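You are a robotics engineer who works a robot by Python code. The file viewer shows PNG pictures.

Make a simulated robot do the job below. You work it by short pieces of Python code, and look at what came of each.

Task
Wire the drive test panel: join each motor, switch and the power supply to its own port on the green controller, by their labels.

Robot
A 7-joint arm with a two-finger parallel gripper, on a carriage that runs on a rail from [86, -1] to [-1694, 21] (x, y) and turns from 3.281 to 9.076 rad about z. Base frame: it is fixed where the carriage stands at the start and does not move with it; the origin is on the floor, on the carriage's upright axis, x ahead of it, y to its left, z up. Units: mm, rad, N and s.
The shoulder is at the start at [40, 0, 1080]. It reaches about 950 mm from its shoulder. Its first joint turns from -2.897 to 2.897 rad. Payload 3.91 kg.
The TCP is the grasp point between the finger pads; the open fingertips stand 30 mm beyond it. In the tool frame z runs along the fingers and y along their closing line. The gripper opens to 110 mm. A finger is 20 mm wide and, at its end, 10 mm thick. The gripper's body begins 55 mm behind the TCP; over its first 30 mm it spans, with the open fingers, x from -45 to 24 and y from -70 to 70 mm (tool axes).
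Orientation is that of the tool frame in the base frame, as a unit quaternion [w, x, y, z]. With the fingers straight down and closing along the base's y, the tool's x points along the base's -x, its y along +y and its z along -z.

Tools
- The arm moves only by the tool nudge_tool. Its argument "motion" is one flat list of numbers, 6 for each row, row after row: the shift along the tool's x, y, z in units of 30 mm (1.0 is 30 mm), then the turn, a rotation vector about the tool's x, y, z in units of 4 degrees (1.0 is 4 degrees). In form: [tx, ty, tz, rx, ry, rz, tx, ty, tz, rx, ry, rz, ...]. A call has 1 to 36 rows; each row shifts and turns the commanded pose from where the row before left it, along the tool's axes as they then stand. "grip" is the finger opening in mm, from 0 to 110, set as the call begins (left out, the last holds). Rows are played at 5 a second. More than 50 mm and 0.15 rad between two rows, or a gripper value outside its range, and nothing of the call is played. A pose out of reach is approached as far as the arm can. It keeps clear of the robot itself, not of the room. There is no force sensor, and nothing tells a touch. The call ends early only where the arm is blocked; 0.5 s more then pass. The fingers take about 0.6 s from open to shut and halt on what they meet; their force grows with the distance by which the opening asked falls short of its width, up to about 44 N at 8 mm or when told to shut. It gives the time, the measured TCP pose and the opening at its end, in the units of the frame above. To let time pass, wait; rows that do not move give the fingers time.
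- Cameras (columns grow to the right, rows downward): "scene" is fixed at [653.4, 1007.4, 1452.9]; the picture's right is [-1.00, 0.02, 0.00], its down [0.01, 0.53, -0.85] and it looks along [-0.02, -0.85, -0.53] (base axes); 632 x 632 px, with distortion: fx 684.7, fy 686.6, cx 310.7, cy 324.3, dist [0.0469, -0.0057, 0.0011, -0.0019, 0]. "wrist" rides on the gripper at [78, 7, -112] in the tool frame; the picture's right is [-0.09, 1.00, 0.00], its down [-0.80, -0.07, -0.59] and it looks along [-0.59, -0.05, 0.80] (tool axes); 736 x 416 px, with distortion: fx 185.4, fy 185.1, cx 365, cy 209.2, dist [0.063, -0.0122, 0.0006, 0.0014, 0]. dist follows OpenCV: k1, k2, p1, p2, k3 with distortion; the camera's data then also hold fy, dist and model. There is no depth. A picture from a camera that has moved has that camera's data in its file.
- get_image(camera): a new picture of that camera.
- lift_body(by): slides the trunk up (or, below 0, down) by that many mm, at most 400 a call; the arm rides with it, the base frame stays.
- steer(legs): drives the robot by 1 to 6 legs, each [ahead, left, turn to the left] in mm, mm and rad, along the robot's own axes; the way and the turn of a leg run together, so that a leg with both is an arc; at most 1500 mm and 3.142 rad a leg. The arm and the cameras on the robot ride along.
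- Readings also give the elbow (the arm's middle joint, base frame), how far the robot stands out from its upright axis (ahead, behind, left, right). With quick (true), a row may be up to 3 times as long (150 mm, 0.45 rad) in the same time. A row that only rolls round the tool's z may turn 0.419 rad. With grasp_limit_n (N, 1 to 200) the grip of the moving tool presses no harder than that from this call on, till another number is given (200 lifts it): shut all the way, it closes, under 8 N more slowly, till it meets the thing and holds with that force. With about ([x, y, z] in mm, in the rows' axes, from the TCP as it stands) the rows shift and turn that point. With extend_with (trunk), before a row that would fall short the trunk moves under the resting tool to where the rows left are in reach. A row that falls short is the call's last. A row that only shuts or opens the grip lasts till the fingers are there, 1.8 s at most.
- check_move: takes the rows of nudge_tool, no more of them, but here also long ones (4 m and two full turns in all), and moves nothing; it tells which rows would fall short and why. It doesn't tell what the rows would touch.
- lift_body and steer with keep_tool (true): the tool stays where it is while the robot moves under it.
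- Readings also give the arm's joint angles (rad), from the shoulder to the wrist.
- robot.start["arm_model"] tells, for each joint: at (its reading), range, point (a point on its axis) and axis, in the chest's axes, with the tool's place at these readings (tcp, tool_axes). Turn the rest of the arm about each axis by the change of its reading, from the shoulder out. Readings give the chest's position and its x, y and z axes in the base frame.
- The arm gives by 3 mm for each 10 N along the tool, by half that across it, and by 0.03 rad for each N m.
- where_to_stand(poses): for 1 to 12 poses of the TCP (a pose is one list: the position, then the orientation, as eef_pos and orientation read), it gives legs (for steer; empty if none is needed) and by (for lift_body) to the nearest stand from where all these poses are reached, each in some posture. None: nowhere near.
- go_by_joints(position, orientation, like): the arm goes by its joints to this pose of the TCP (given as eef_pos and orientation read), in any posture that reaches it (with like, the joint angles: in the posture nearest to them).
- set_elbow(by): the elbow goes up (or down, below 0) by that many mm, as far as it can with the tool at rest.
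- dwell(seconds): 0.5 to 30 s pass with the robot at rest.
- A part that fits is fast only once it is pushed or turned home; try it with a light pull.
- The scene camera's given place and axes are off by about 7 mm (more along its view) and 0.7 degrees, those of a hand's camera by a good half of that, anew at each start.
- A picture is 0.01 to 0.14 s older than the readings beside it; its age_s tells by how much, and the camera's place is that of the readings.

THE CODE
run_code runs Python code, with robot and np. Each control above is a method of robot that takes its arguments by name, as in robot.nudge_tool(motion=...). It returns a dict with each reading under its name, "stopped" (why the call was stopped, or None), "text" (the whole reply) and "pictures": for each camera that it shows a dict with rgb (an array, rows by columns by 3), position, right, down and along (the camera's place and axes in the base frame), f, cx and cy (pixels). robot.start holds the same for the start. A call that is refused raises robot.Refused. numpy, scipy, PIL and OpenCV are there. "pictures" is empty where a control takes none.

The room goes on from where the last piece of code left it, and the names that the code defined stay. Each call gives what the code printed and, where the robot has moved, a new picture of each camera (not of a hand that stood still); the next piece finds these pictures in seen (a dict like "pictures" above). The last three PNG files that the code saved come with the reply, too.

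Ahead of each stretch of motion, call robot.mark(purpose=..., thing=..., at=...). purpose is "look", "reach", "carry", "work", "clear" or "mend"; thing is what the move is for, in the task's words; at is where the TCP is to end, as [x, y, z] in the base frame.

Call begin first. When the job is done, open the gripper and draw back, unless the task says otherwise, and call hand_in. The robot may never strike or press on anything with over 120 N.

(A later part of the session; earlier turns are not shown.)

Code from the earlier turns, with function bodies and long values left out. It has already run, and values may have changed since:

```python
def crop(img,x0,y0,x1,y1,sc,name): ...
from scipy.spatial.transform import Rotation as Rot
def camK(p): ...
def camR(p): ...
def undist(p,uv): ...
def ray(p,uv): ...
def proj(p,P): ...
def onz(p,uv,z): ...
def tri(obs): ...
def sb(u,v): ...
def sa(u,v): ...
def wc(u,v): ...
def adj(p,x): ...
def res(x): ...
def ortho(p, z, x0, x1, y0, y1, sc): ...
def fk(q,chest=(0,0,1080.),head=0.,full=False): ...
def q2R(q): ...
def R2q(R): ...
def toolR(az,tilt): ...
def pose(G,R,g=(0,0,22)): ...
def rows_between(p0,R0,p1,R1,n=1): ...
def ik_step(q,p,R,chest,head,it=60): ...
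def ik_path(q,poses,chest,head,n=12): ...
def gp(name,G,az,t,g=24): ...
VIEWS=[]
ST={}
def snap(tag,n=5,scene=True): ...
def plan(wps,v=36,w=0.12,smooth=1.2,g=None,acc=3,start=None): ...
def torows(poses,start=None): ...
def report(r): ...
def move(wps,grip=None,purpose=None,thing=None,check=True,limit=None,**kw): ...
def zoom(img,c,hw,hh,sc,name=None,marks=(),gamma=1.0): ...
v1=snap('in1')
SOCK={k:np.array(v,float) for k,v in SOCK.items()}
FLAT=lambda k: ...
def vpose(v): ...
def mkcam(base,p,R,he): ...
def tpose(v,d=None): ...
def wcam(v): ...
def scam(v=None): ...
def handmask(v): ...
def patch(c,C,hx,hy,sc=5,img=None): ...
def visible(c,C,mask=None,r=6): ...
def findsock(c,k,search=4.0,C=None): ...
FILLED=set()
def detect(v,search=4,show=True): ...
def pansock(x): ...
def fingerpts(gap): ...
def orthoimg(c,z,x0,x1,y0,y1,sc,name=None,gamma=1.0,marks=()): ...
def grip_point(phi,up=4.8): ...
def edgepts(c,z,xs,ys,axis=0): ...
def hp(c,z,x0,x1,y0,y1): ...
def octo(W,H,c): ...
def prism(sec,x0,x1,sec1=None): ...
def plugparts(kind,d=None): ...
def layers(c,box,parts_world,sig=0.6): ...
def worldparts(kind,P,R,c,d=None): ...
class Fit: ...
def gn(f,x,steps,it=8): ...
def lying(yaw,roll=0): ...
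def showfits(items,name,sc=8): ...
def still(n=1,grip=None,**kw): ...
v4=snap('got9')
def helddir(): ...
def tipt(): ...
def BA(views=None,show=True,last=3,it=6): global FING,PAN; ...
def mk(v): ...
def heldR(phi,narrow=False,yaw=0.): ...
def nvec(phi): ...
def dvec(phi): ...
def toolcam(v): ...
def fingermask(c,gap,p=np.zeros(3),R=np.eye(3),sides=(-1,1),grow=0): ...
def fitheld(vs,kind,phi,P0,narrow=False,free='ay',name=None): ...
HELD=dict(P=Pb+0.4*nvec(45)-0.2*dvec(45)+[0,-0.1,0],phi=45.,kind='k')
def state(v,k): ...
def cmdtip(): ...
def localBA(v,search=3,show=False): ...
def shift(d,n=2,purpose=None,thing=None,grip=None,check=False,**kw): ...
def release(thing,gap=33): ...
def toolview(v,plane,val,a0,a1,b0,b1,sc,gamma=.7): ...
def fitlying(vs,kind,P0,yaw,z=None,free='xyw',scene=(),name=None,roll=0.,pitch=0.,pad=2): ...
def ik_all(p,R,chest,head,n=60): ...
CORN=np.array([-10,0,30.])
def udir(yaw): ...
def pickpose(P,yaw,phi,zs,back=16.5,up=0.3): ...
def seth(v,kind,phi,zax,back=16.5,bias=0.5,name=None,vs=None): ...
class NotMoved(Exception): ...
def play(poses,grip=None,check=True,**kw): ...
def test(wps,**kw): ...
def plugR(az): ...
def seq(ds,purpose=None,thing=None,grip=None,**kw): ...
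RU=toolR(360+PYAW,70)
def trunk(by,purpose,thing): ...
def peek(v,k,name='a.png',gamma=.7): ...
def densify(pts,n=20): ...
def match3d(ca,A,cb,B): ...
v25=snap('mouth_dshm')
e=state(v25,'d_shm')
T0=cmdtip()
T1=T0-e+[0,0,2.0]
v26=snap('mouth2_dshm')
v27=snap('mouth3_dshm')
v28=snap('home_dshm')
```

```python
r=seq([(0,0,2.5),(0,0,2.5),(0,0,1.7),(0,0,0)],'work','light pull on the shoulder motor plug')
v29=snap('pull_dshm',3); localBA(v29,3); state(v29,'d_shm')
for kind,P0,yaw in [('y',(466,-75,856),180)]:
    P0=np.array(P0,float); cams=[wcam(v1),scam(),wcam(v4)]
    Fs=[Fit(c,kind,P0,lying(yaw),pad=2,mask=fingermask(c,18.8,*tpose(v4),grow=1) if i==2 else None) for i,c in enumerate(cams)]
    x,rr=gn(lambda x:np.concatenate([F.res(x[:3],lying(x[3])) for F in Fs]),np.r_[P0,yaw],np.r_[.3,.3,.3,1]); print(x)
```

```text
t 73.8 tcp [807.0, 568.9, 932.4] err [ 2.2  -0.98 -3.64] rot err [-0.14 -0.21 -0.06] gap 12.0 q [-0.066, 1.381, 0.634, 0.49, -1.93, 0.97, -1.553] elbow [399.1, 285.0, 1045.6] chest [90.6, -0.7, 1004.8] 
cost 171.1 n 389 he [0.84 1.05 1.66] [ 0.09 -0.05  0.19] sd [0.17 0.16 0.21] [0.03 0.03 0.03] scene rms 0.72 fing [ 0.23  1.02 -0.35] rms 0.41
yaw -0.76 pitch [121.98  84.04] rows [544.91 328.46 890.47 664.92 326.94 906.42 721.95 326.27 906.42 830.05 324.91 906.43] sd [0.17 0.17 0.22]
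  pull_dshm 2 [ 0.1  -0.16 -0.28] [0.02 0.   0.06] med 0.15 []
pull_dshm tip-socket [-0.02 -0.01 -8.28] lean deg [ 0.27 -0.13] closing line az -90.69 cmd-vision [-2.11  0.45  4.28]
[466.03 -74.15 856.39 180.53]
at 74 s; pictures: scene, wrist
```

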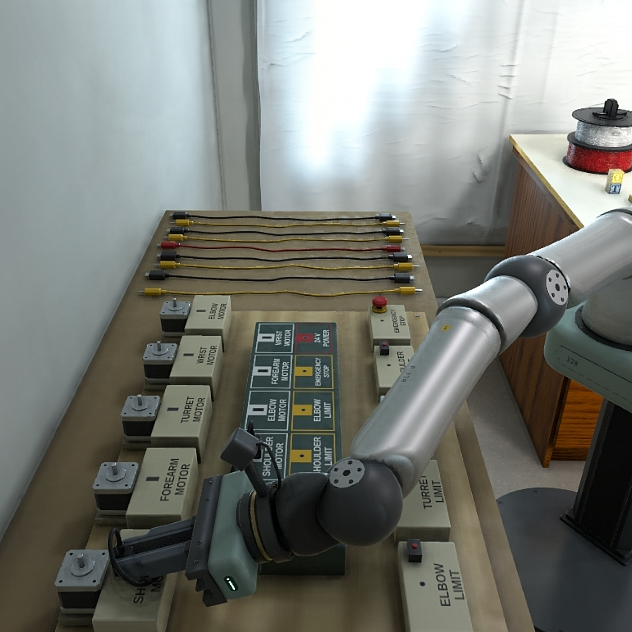

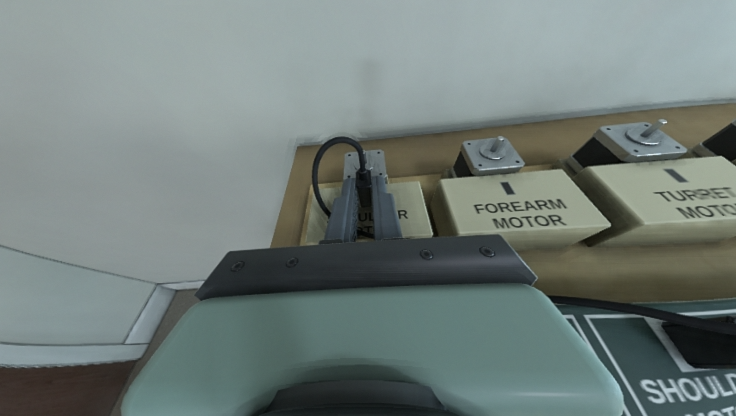

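```python
ZT=849.6
release('shoulder motor plug',26)
P8=np.array([466.0,-74.4,856.2]); C,R=pickpose(P8,180.3,36,ZT)
G0=ST['p']+ST['R']@CORN; z=ST['R'][:,2]
wps=[(G0-50*z+[0,0,3],ST['R'],14),((745,500,1020),toolR(340,45)),((650,270,1060),toolR(285,8)),((545,20,1010),toolR(215,28)),(C+[8,0,75],toolR(183,50)),(C+[3,0,24],R,16)]
print(test(wps,g=CORN,v=42,w=0.135))
r=move(wps,g=CORN,v=42,w=0.135,purpose='reach',thing='yellow lead for the turret limit switch')
v30=snap('over8'); localBA(v30)
P8,Y8=fitlying([v30],'y',P8,180.3,name='a.png')
zoom(v30['s'],(210,490),130,110,5,'b.png',gamma=.7);
```

```text
t 74.4 tcp [805.8, 569.2, 933.0] err [ 1.   -0.68 -3.04] rot err [-0.11 -0.3   0.1 ] gap 25.6 q [-0.065, 1.375, 0.634, 0.499, -1.93, 0.972, -1.552] elbow [398.5, 284.7, 1049.4] chest [90.3, -0.8, 1005.0] 
every row is in reach
t 82.0 tcp [505.4, -74.9, 899.7] err [ 1.42 -0.72 -1.33] rot err [-0.05 -0.15 -0.22] gap 25.6 q [1.295, 0.873, 0.705, 1.658, -0.431, 1.784, 0.258] elbow [380.4, -147.2, 1228.3] chest [90.8, -1.1, 1004.6] 
t 82.3 tcp [504.7, -74.6, 899.8] err [ 0.81 -0.38  0.18] rot err [ 0.   -0.25 -0.04] gap 25.6 q [1.293, 0.874, 0.705, 1.658, -0.431, 1.782, 0.258] elbow [380.4, -147.2, 1228.3] chest [90.8, -1.1, 1004.6] 
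cost 171.3 n 391 he [0.83 1.05 1.68] [ 0.09 -0.05  0.19] sd [0.17 0.16 0.2 ] [0.03 0.03 0.03] scene rms 0.72 fing [ 0.23  1.02 -0.35] rms 0.41
yaw -0.76 pitch [121.97  84.03] rows [544.93 328.47 890.47 664.94 326.95 906.41 721.96 326.28 906.41 830.06 324.92 906.43] sd [0.17 0.17 0.22]
  over8 1 [-0.2  -0.1  -0.11] [-0.01  0.    0.01] med 0.02 []
front [465.79 -75.05 856.2 ] yaw 180.7 pitch 0.0 roll 0.0 rms 0.70
at 82 s; pictures: scene, wrist, a.png, b.png
```

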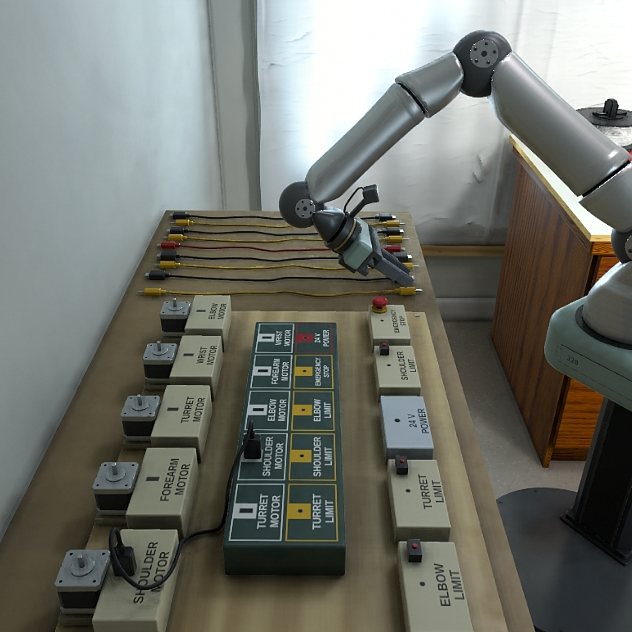

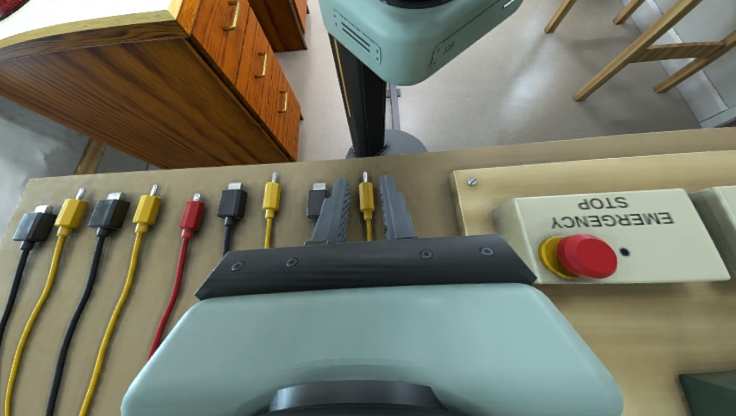

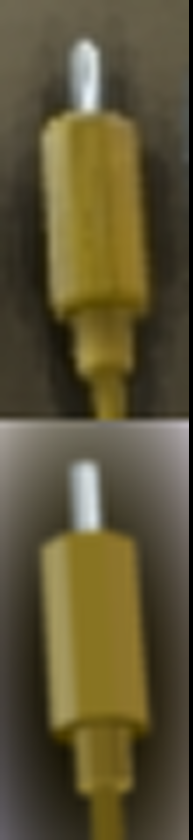

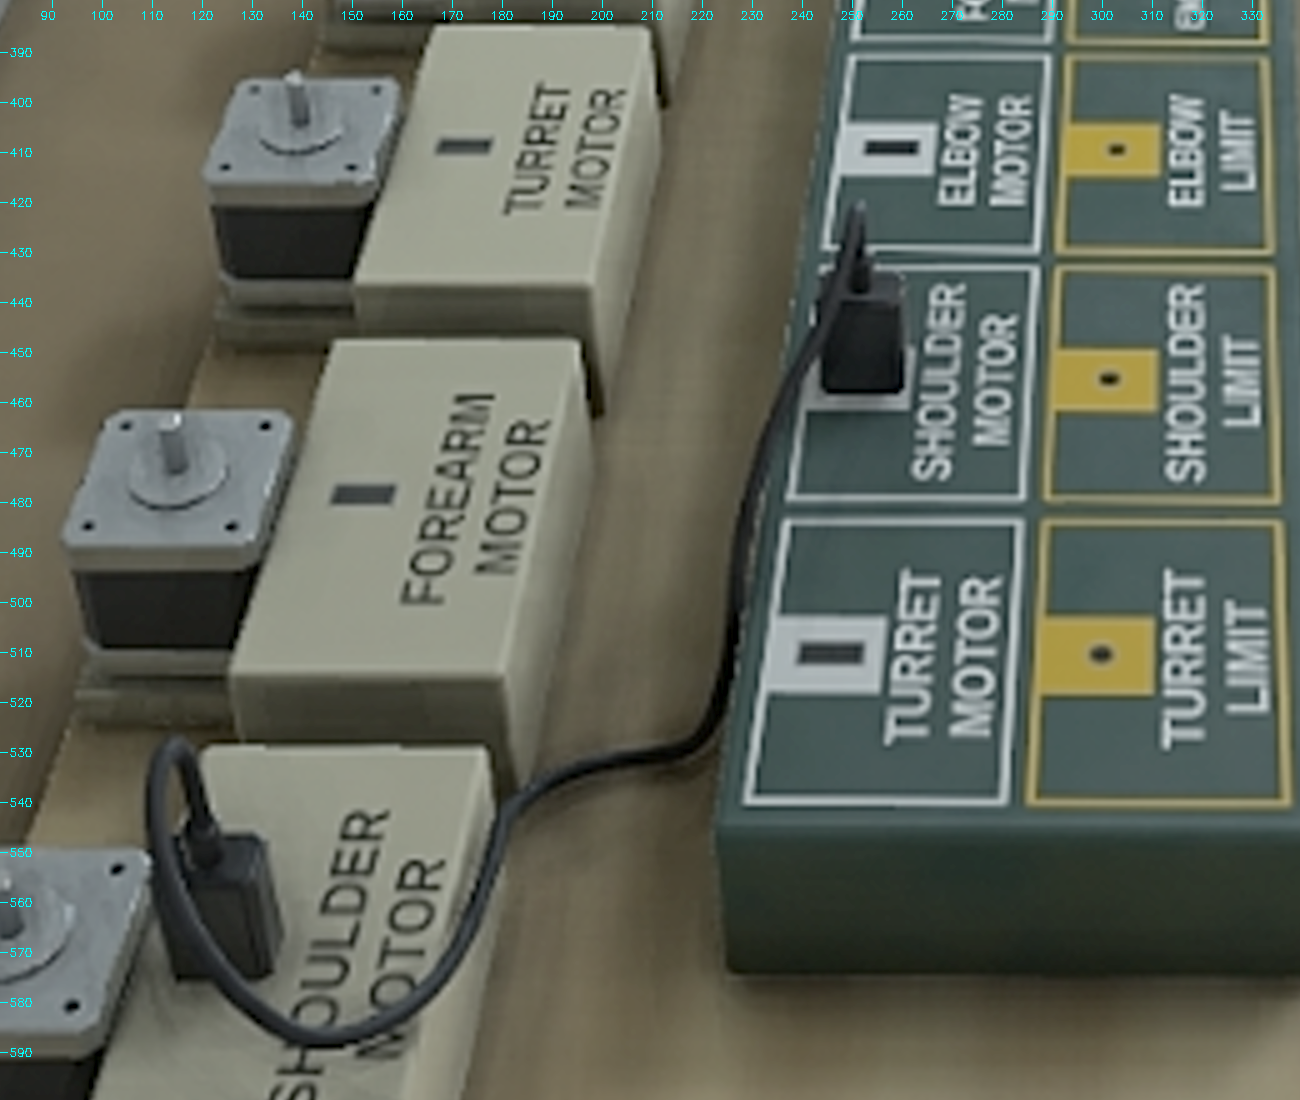

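```python
def move(wps,grip=None,purpose=None,thing=None,check=True,limit=None,**kw):
    poses=plan(wps,**kw); f=1.0
    while 36<len(poses)<=43 and f<1.25:
        f+=0.03; k2=dict(kw); k2['v']=min(kw.get('v',36)*f,46); k2['w']=min(kw.get('w',0.12)*f,0.146)
        poses=plan([(a[0],a[1],a[2]*f) if len(a)>2 else a for a in wps],**k2)
    # keep every row within the limits
    out=[]; p,R=ST['p'],ST['R']
    for pn,Rn in poses:
        n=int(max(np.linalg.norm(pn-p)/49.5,Rot.from_matrix(R.T@Rn).magnitude()/0.149))+1; rv=Rot.from_matrix(R.T@Rn).as_rotvec()
        out+=[(p+(pn-p)*(i+1)/n,R@Rot.from_rotvec(rv*(i+1)/n).as_matrix()) for i in range(n)]; p,R=pn,Rn
    if purpose: robot.mark(purpose=purpose,thing=thing,at=[float(x) for x in poses[-1][0]])
    return play(out,grip,check,**({} if limit is None else {'grasp_limit_n':limit}))
ZT=849.9
def offs(v,g=CORN): p,R=tpose(v); return v['cmd'][0]+v['cmd'][1]@g-(p+R@g)
C,R=pickpose(P8,Y8,36,ZT,up=0.0); o=offs(v30); print(o)
r=move([(C+o*0.7,R)],g=CORN,v=12,purpose='reach',thing='yellow lead for the turret limit switch')
r=still(1,0)
v31=snap('got8'); localBA(v31); seth(v31,'y',36,856.4,bias=0.2,name='a.png')
```

```text
[0.17 0.52 0.89]
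t 83.5 tcp [501.0, -73.0, 874.5] err [ 0.2   1.24 -1.74] rot err [-0.05  0.26  0.18] gap 25.5 q [1.278, 0.911, 0.682, 1.669, -0.45, 1.747, 0.262] elbow [390.1, -149.7, 1215.1] chest [90.6, -1.0, 1004.7] 
t 84.1 tcp [501.0, -73.1, 875.5] err [ 0.2   1.14 -0.74] rot err [0.01 0.   0.02] gap 11.6 q [1.279, 0.909, 0.682, 1.67, -0.452, 1.742, 0.26] elbow [392.4, -151.0, 1219.5] chest [90.7, -1.1, 1004.6] 
cost 171.3 n 391 he [0.83 1.05 1.68] [ 0.09 -0.05  0.19] sd [0.17 0.16 0.2 ] [0.03 0.03 0.03] scene rms 0.72 fing [ 0.23  1.02 -0.35] rms 0.41
yaw -0.76 pitch [121.97  84.03] rows [544.93 328.47 890.47 664.94 326.95 906.41 721.96 326.28 906.41 830.06 324.92 906.43] sd [0.17 0.17 0.22]
  over8 1 [-0.19 -0.1  -0.11] [-0.01  0.    0.01] med 0.02 []
corner z 849.3 delta 7.31 phi 36.0 front [ 4.84 -0.05 38.  ] ahead of corner 15.2 1.64
at 84 s; pictures: scene, wrist, a.png
```

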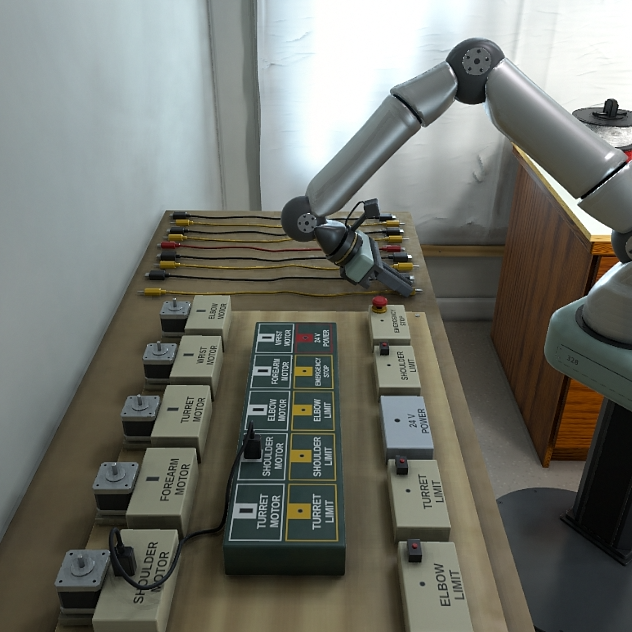

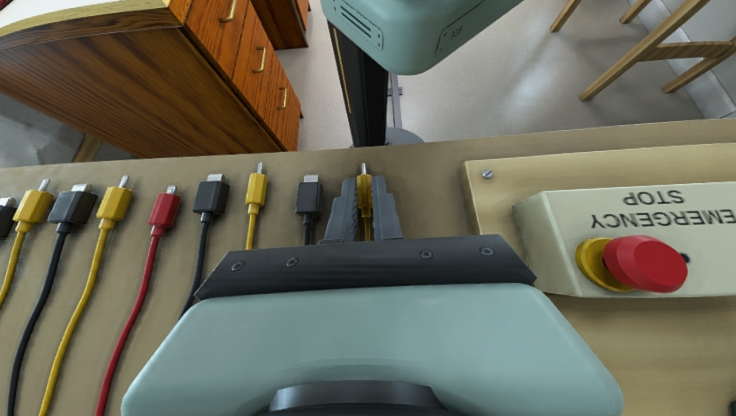

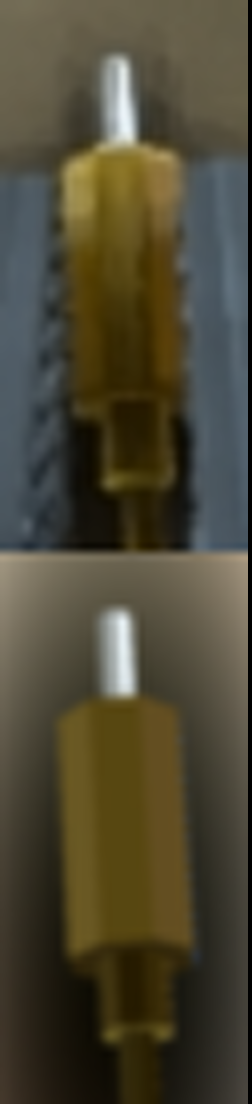

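```python
GT=tipt(); T0=cmdtip(); y0=T0[1]
wps=[(T0+[6,0,70],toolR(180,50),24),((515,y0,1005),toolR(180,20)),((580,y0,1110),toolR(180,-12)),((615,y0,1215),toolR(180,-30),28),((625,y0+40,1295),toolR(180,-36),24),((632,70,1310),toolR(180,-36),24),((634,165,1305),toolR(180,-36),20)]
print(len(plan(wps,v=34,smooth=1.6,acc=3)))
r=move(wps,v=34,smooth=1.6,acc=3,purpose='carry',thing='yellow lead for the turret limit switch')
v32=snap('hang8',1)
def sidefit(v,name='b.png'):
    p,R=tpose(v); cs=scam(v); k=HELD['kind']; ph=HELD['phi']; P=HELD['P']
    M=proj(cs,[p+R@P,p+R@tipt(),p+R@(P-35*helddir()),p+R@[-10,0,30],p+R@[10,0,30]])
    return zoom(v['s'],M[0]-[0,10],28,32,13,name,M,gamma=.6)
sidefit(v32); print(fitheld([v32],'y',HELD['phi'],HELD['P'],free='ay',name='a.png'))
```

```text
32
t 90.9 tcp [617.4, 163.6, 1348.6] err [ 1.82 -1.45 -3.28] rot err [-0.07  0.11 -0.14] gap 11.6 q [1.333, 0.168, 1.272, 1.237, -0.478, 1.306, 0.522] elbow [201.0, 2.9, 1380.2] chest [90.9, -1.1, 1004.5] 
(array([ 4.61,  0.58, 37.68]), {'a': np.float64(-0.39), 'y': np.float64(0.63)}, np.float64(2.15))
at 92 s; pictures: scene, wrist, b.png, a.png
```

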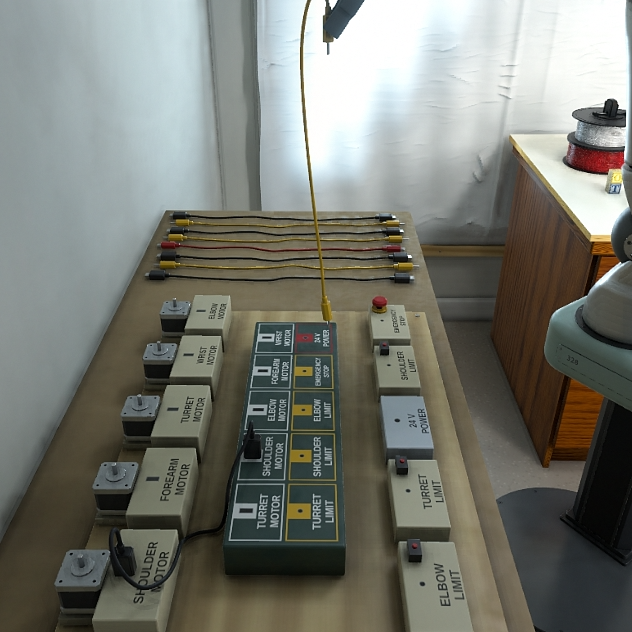

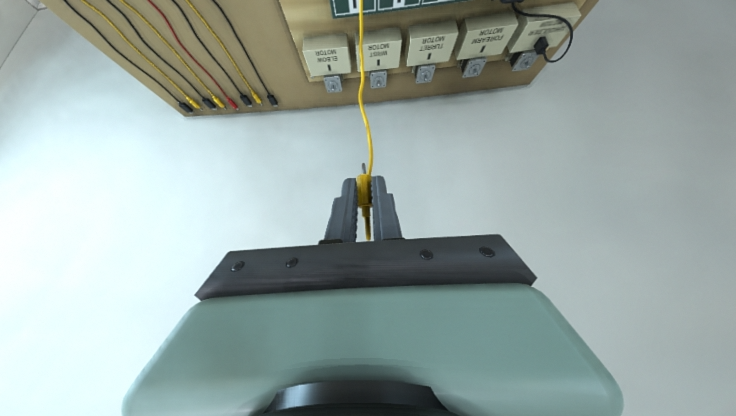

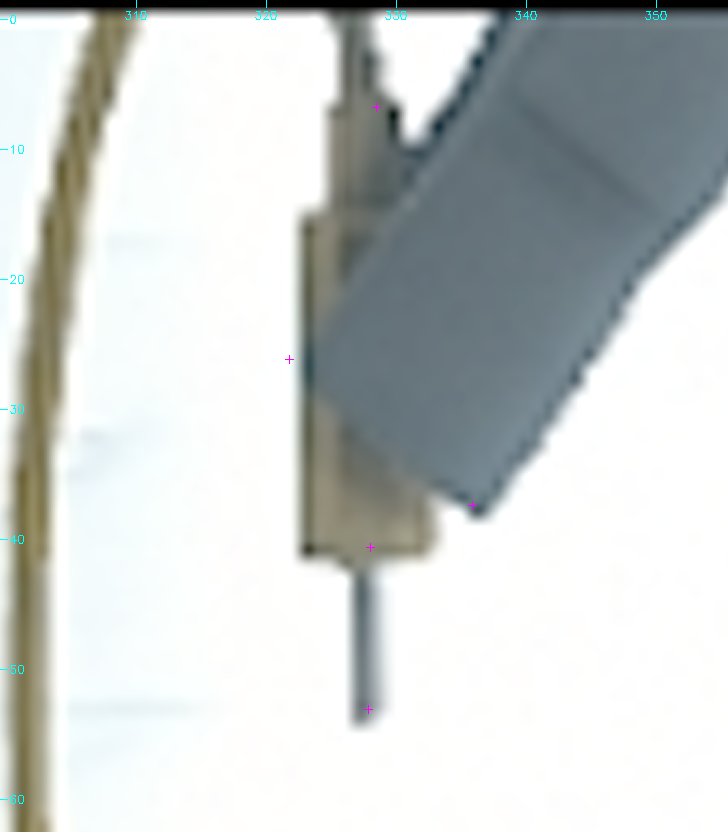

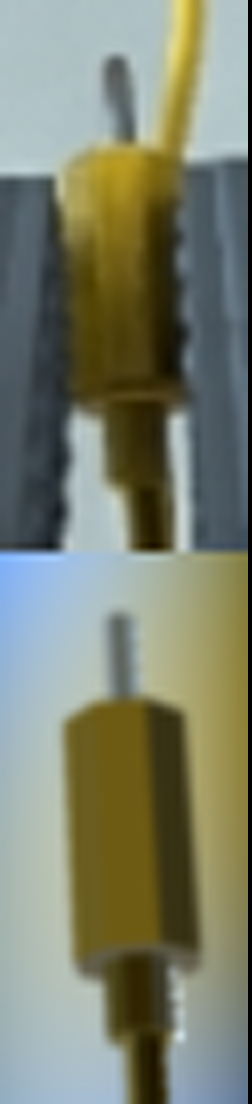

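```python
def yellow(img):
    f=img.astype(float); return (f[...,0]-f[...,2]>55)&(f[...,1]-f[...,2]>40)&(f[...,2]<0.45*f[...,0])
for i in range(12):
    a=robot.get_image(camera='scene'); im=a['pictures']['scene']['rgb']; m=yellow(im)[298:318,255:365]
    ys,xs=np.nonzero(m); print(a.get('taken'),len(xs),xs.mean()+255 if len(xs) else None)
zoom(im,(305,310),50,40,8,'a.png');
```

```text
158 303.7658227848101
 158 303.7658227848101
 157 303.78343949044586
 159 303.74213836477986
 158 303.7658227848101
 157 303.78343949044586
 160 303.76875
 157 303.78343949044586
 158 303.7658227848101
 158 303.7658227848101
 157 303.78343949044586
 158 303.7658227848101
at 96 s; pictures: a.png
```

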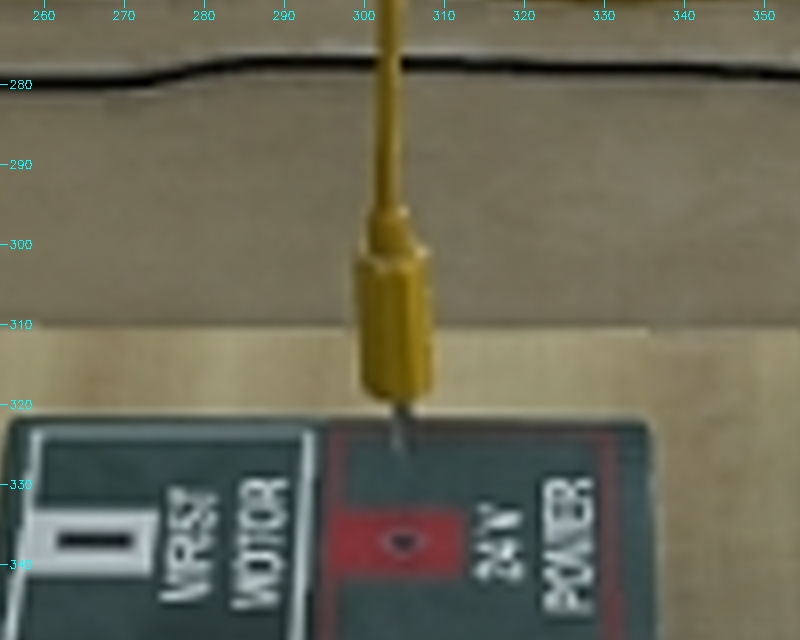

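```python
S=SOCK['d_tul']; RP=plugR(180)
wps=[((657,178,1300),RP,8),((659,186,1275),RP,8),((652,265,1245),RP,18),((615,365,1135),RP),((560,440,975),RP),(S+[0,0,32],RP),(S+[0,0,8],RP,10)]
print(len(plan(wps,v=32)))
r=move(wps,v=32,purpose='carry',thing='yellow lead to the turret limit switch')
v33=snap('near_dtul'); localBA(v33,4,True); state(v33,'d_tul'); peek(v33,'d_tul')
```

```text
30
t 102.0 tcp [529.9, 450.0, 942.6] err [ 1.78 -0.49 -2.75] rot err [-0.11  0.1  -0.04] gap 11.6 q [0.276, 0.677, 0.853, 1.778, -1.353, 1.038, 1.874] elbow [355.7, 140.6, 1284.7] chest [90.7, -1.0, 1004.2] 
near_dtul d_shl [ 93.57 176.06] off [0.05 0.62] con 75 rms 4.5 res 0.35 [2.94 2.58]
near_dtul d_24v [229.47 167.44] off [0.2  0.21] con 80 rms 3.6 res 0.48 [3.5 3.4]
near_dtul d_tul [363.08 158.27] off [0.45 0.16] con 72 rms 3.7 res 0.63 [2.22 2.34]
near_dtul d_ell [507.06 145.27] off [0.39 0.37] con 89 rms 2.7 res 0.54 [2.55 2.45]
near_dtul p_ell [288.64 217.86] off [ 0.09 -0.26] con 35 rms 0.9 res 0.17 [2.3 2.3]
cost 176.7 n 401 he [0.83 1.06 1.66] [ 0.09 -0.05  0.18] sd [0.17 0.16 0.2 ] [0.03 0.03 0.03] scene rms 0.71 fing [ 0.23  1.02 -0.36] rms 0.41
yaw -0.75 pitch [121.97  84.03] rows [544.93 328.48 890.47 664.94 326.94 906.43 721.96 326.27 906.42 830.06 324.92 906.45] sd [0.16 0.16 0.21]
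  near_dtul 5 [-0.16 -0.08 -0.09] [-0.05  0.02 -0.02] med 0.24 []
near_dtul tip-socket [ 1.3  -0.61  5.03] lean deg [-0.09 -0.22] closing line az 89.96 cmd-vision [-1.3   0.6   2.97]
at 102 s; pictures: scene, wrist, a.png
```

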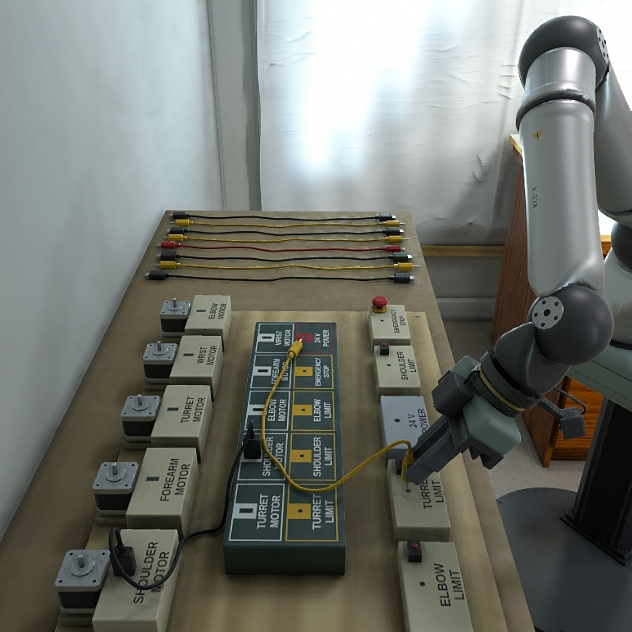

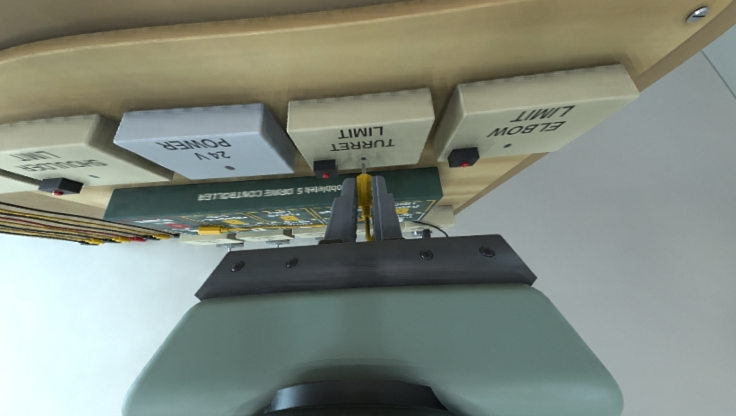

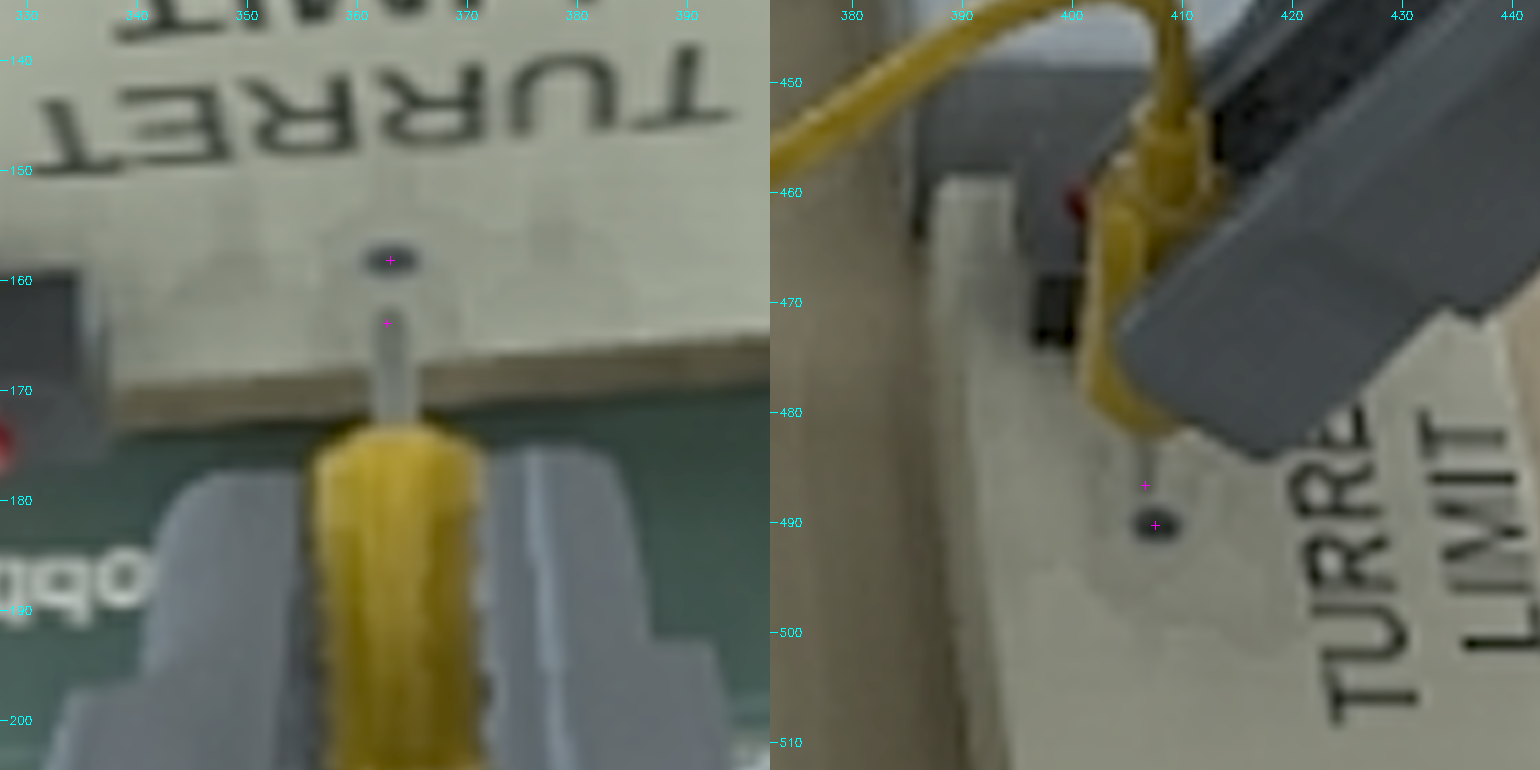

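```python
def rebase(d): ST['p']=ST['p']-np.array(d,float)
rebase([-1.3,0.6,2.7])
def mouth(v,k,thing,h=1.2,gain=0.9,extra=(0,0)):
    e=state(v,k); d=np.array([-e[0]*gain+extra[0],-e[1]*gain+extra[1],-(e[2]-h)])
    shift(d,max(2,int(np.linalg.norm(d)/3)+1),'carry',thing)
    FILLED.add(k); w=snap('mouth_'+k); localBA(w); state(w,k); peek(w,k); return w
def localBA(v,search=3,show=False):
    detect(v,search,show); vs=[u for u in VIEWS if u.get('obs')]
    BA(show=False,it=4)
    if v.get('obs'): print('  view',v['tag'],len(v['obs']),'corr',v['d'][:3],np.degrees(v['d'][3:]),'outliers',v['out'])
    for k in v.get('out',[]): v['obs'].pop(k)
v34=mouth(v33,'d_tul','yellow lead to the turret limit switch',extra=(0,-0.1))
```

```text
near_dtul tip-socket [ 1.3  -0.61  5.03] lean deg [-0.09 -0.22] closing line az 89.96 cmd-vision [-1.3   0.6   2.97]
t 102.7 tcp [527.6, 451.2, 938.4] err [-0.65  0.86 -0.43] rot err [-0.07  0.1  -0.14] gap 11.6 q [0.267, 0.684, 0.846, 1.78, -1.36, 1.037, 1.887] elbow [357.0, 143.3, 1281.3] chest [90.7, -1.1, 1004.2] 
  view mouth_d_tul 3 corr [ 0.01 -0.13 -0.26] [-0.01  0.   -0.03] outliers []
mouth_d_tul tip-socket [0.38 0.36 0.58] lean deg [-0.01 -0.19] closing line az 89.90 cmd-vision [-0.25 -0.53  0.89]
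at 104 s; pictures: scene, wrist, a.png
```

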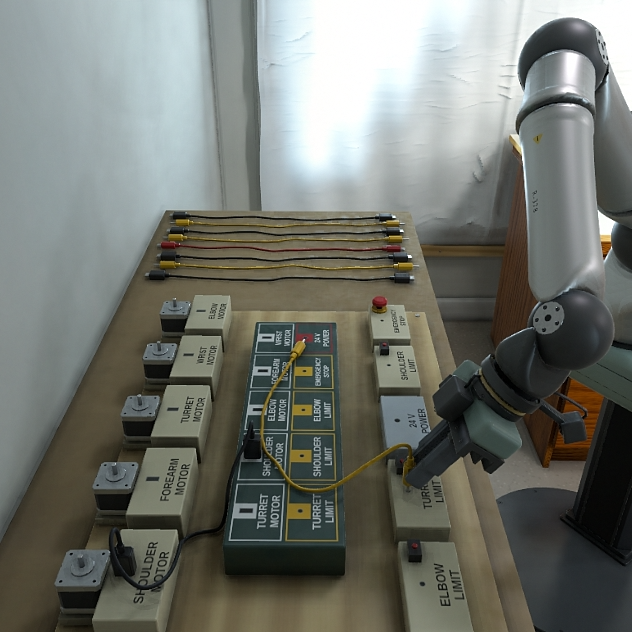

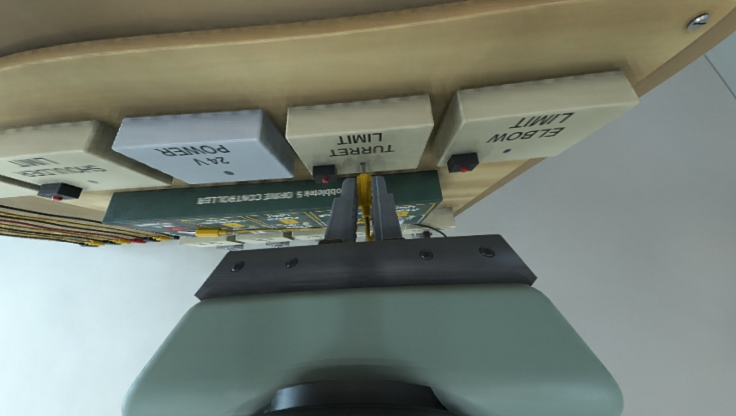

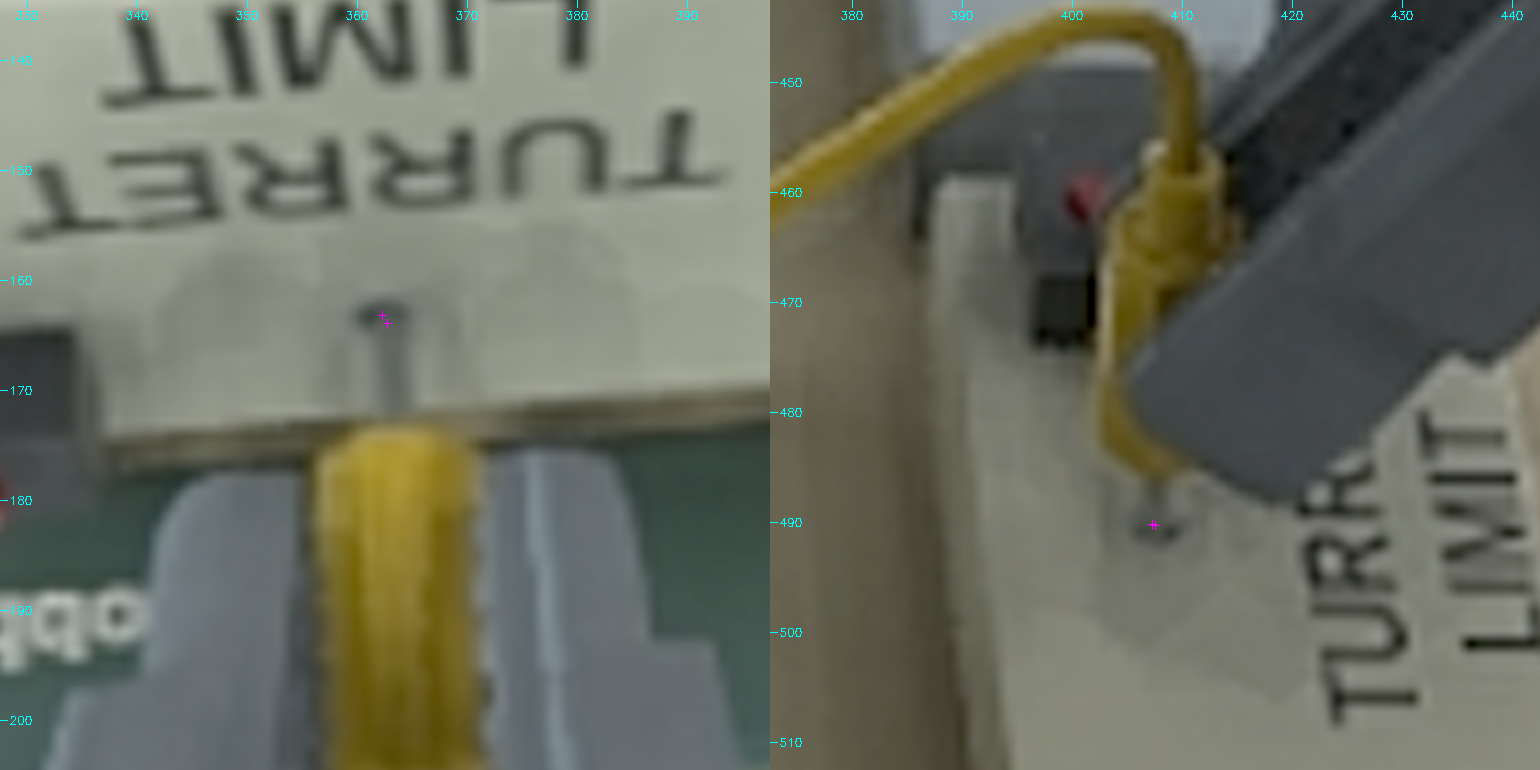

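```python
r=seq([(-0.1,-0.3,-1.5),(0,0,-2),(0,0,-2.5),(0,0,-2.5)],'work','press the plug into the turret limit switch')
v35=snap('half_dtul',3); localBA(v35); state(v35,'d_tul'); peek(v35,'d_tul'); print(fitheld([v35],'y',HELD['phi'],HELD['P'],free='ay'))
```

```text
t 104.7 tcp [526.8, 449.5, 931.1] err [-1.35 -0.54  0.77] rot err [-0.14 -0.01  0.07] gap 11.6 q [0.262, 0.691, 0.836, 1.789, -1.374, 1.03, 1.904] elbow [357.0, 145.0, 1283.4] chest [90.7, -1.2, 1004.2] 
  view half_dtul 3 corr [ 0.71  0.23 -0.06] [ 0.   -0.01 -0.05] outliers []
half_dtul tip-socket [-0.09 -0.35 -5.93] lean deg [ 0.07 -0.18] closing line az 89.95 cmd-vision [ 0.16 -0.11 -1.1 ]
(array([ 4.54, -0.35, 37.58]), {'a': np.float64(-0.51), 'y': np.float64(-0.3)}, np.float64(1.07))
at 105 s; pictures: scene, wrist, a.png
```

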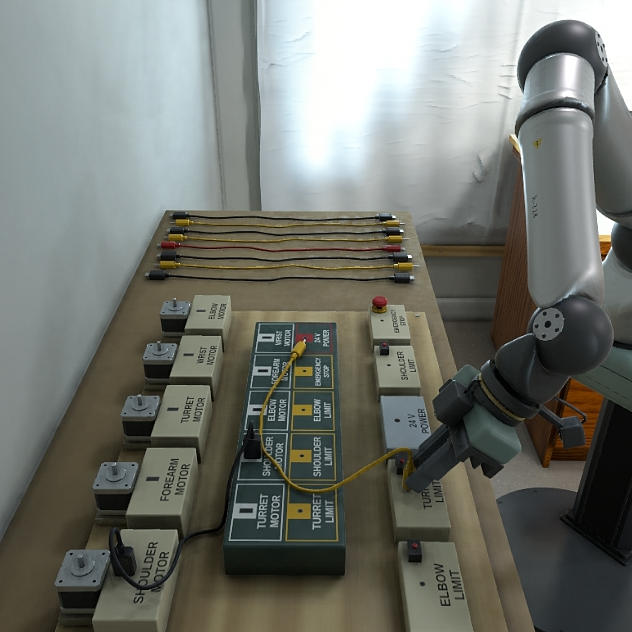

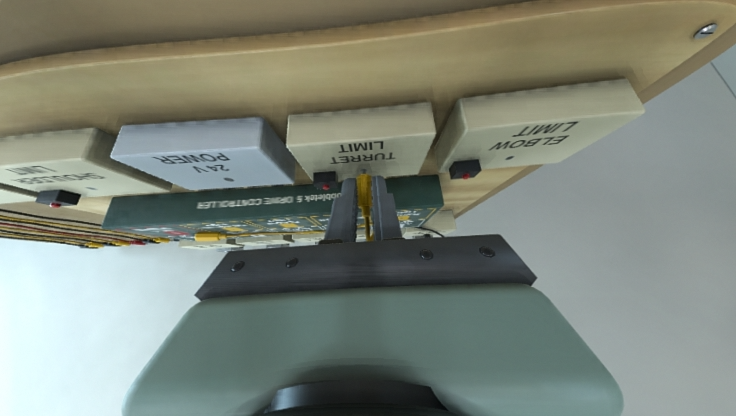

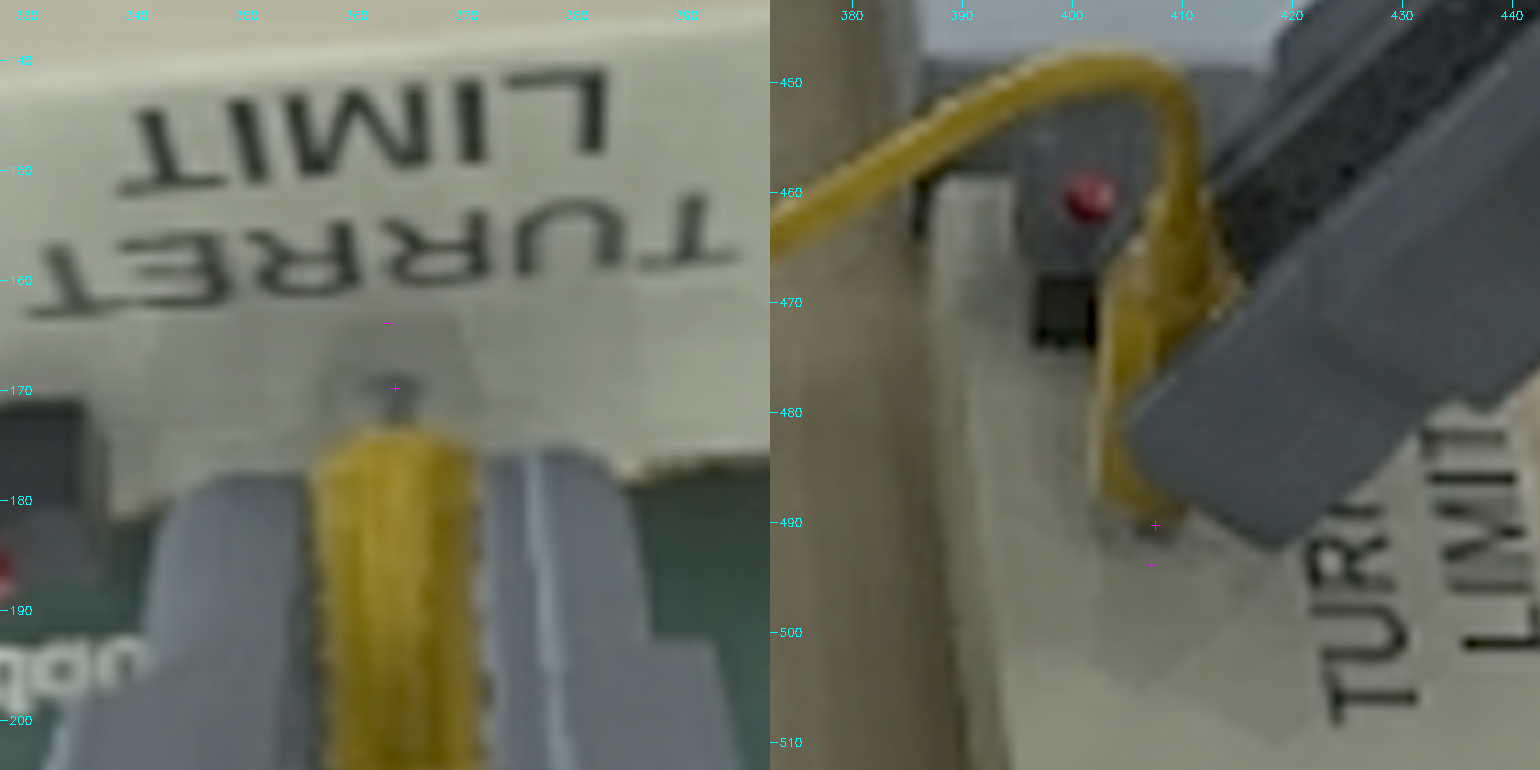

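```python
r=seq([(0,0,-2.5)]*5,'work','press the plug into the turret limit switch')
v36=snap('home_dtul',3); localBA(v36); state(v36,'d_tul'); peek(v36,'d_tul'); print(fitheld([v36],'y',HELD['phi'],HELD['P'],free='ay'))
```

```text
t 105.9 tcp [526.6, 450.5, 925.0] err [-1.55  0.46  7.17] rot err [-0.18 -0.63 -0.18] gap 11.6 q [0.248, 0.7, 0.82, 1.796, -1.398, 1.025, 1.932] elbow [354.4, 146.4, 1280.9] chest [89.0, -1.5, 1006.1] 
  view home_dtul 3 corr [ 0.53 -0.13  0.14] [ 0.08 -0.01 -0.05] outliers []
home_dtul tip-socket [ -0.04  -0.3  -12.71] lean deg [ 0.6  -0.09] closing line az 89.85 cmd-vision [ 0.13 -0.19 -6.8 ]
(array([ 4.75, -0.26, 37.87]), {'a': np.float64(-0.15), 'y': np.float64(-0.21)}, np.float64(0.93))
at 106 s; pictures: scene, wrist, a.png
```

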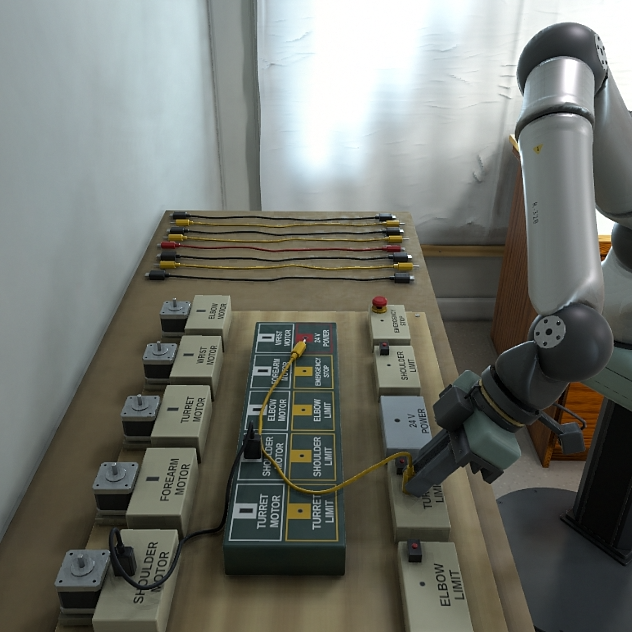

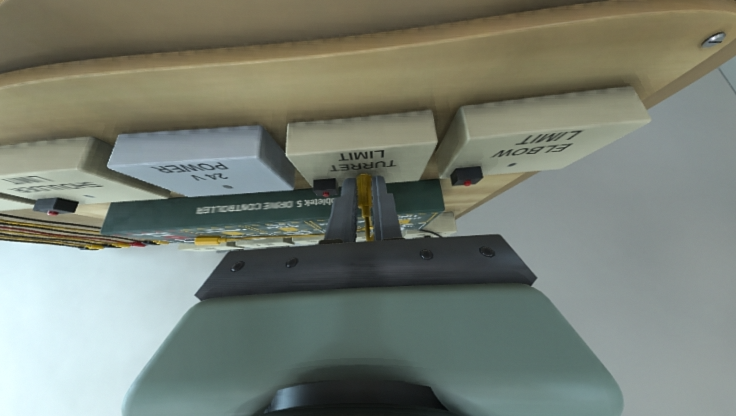

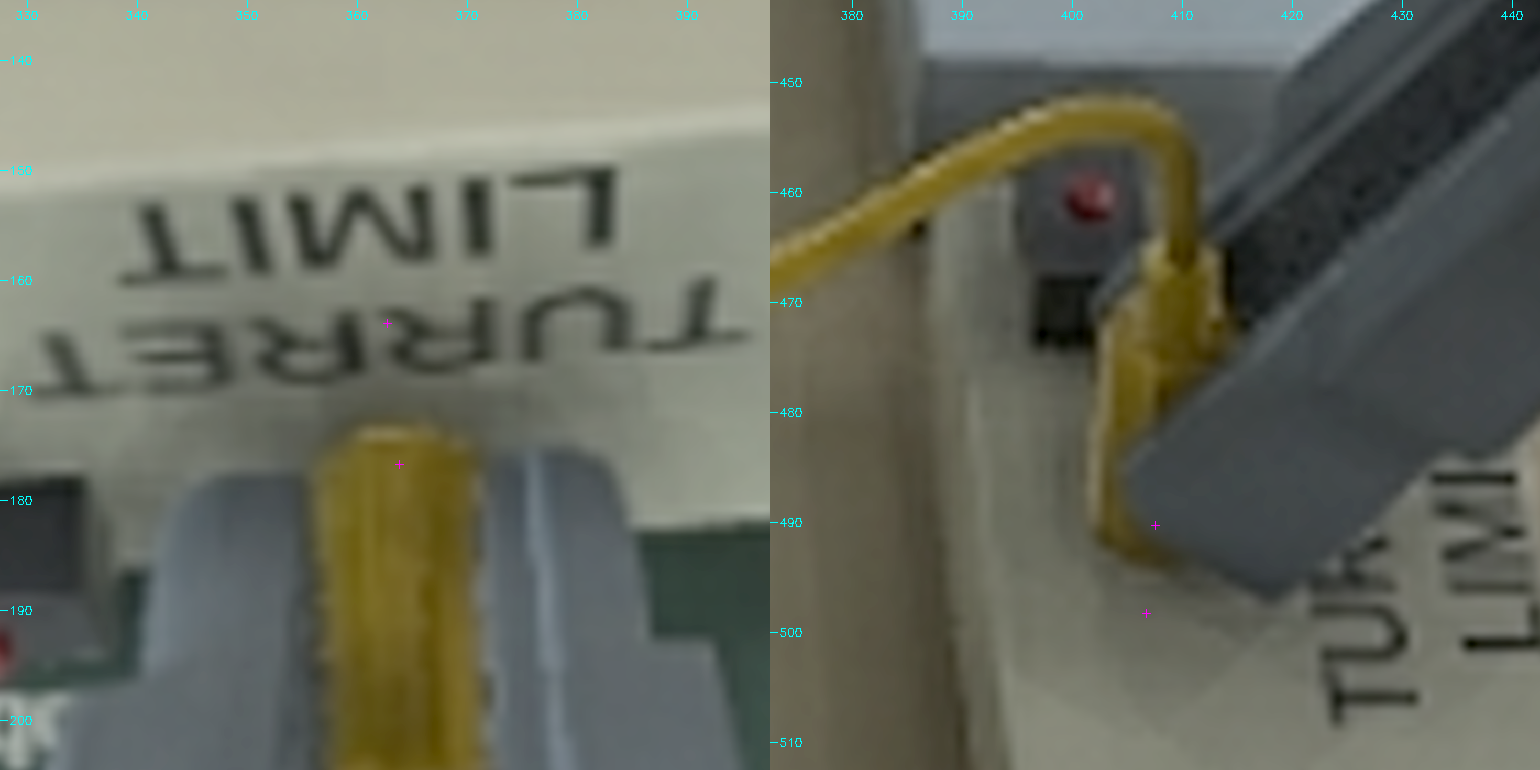

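```python
r=seq([(0,0,-2),(0,0,0),(0,0,3.6),(0,0,3.6),(0,0,3.4),(0,0,0)],'work','press home and lightly pull the turret limit plug')
v37=snap('pull_dtul',3); localBA(v37); state(v37,'d_tul')
a=onz(scam(),[(303.5,340.5),(293,355)],912.8); print(a)
zoom(v37['s'],(298,350),25,22,16,'a.png');
```

```text
t 107.2 tcp [527.1, 450.6, 925.3] err [-1.05  0.56 -1.13] rot err [-0.14  0.1   0.07] gap 11.6 q [0.253, 0.696, 0.822, 1.792, -1.379, 1.019, 1.913] elbow [356.6, 146.8, 1280.8] chest [91.5, -0.5, 1006.9] 
  view pull_dtul 3 corr [-0.21 -0.05  0.09] [-0.03  0.   -0.04] outliers []
pull_dtul tip-socket [ -0.14  -0.27 -12.67] lean deg [-0.05 -0.19] closing line az 89.93 cmd-vision [ 0.22 -0.21  1.76]
[[664.84 177.46 912.8 ]
 [679.38 214.56 912.8 ]]
at 107 s; pictures: scene, wrist, a.png
```

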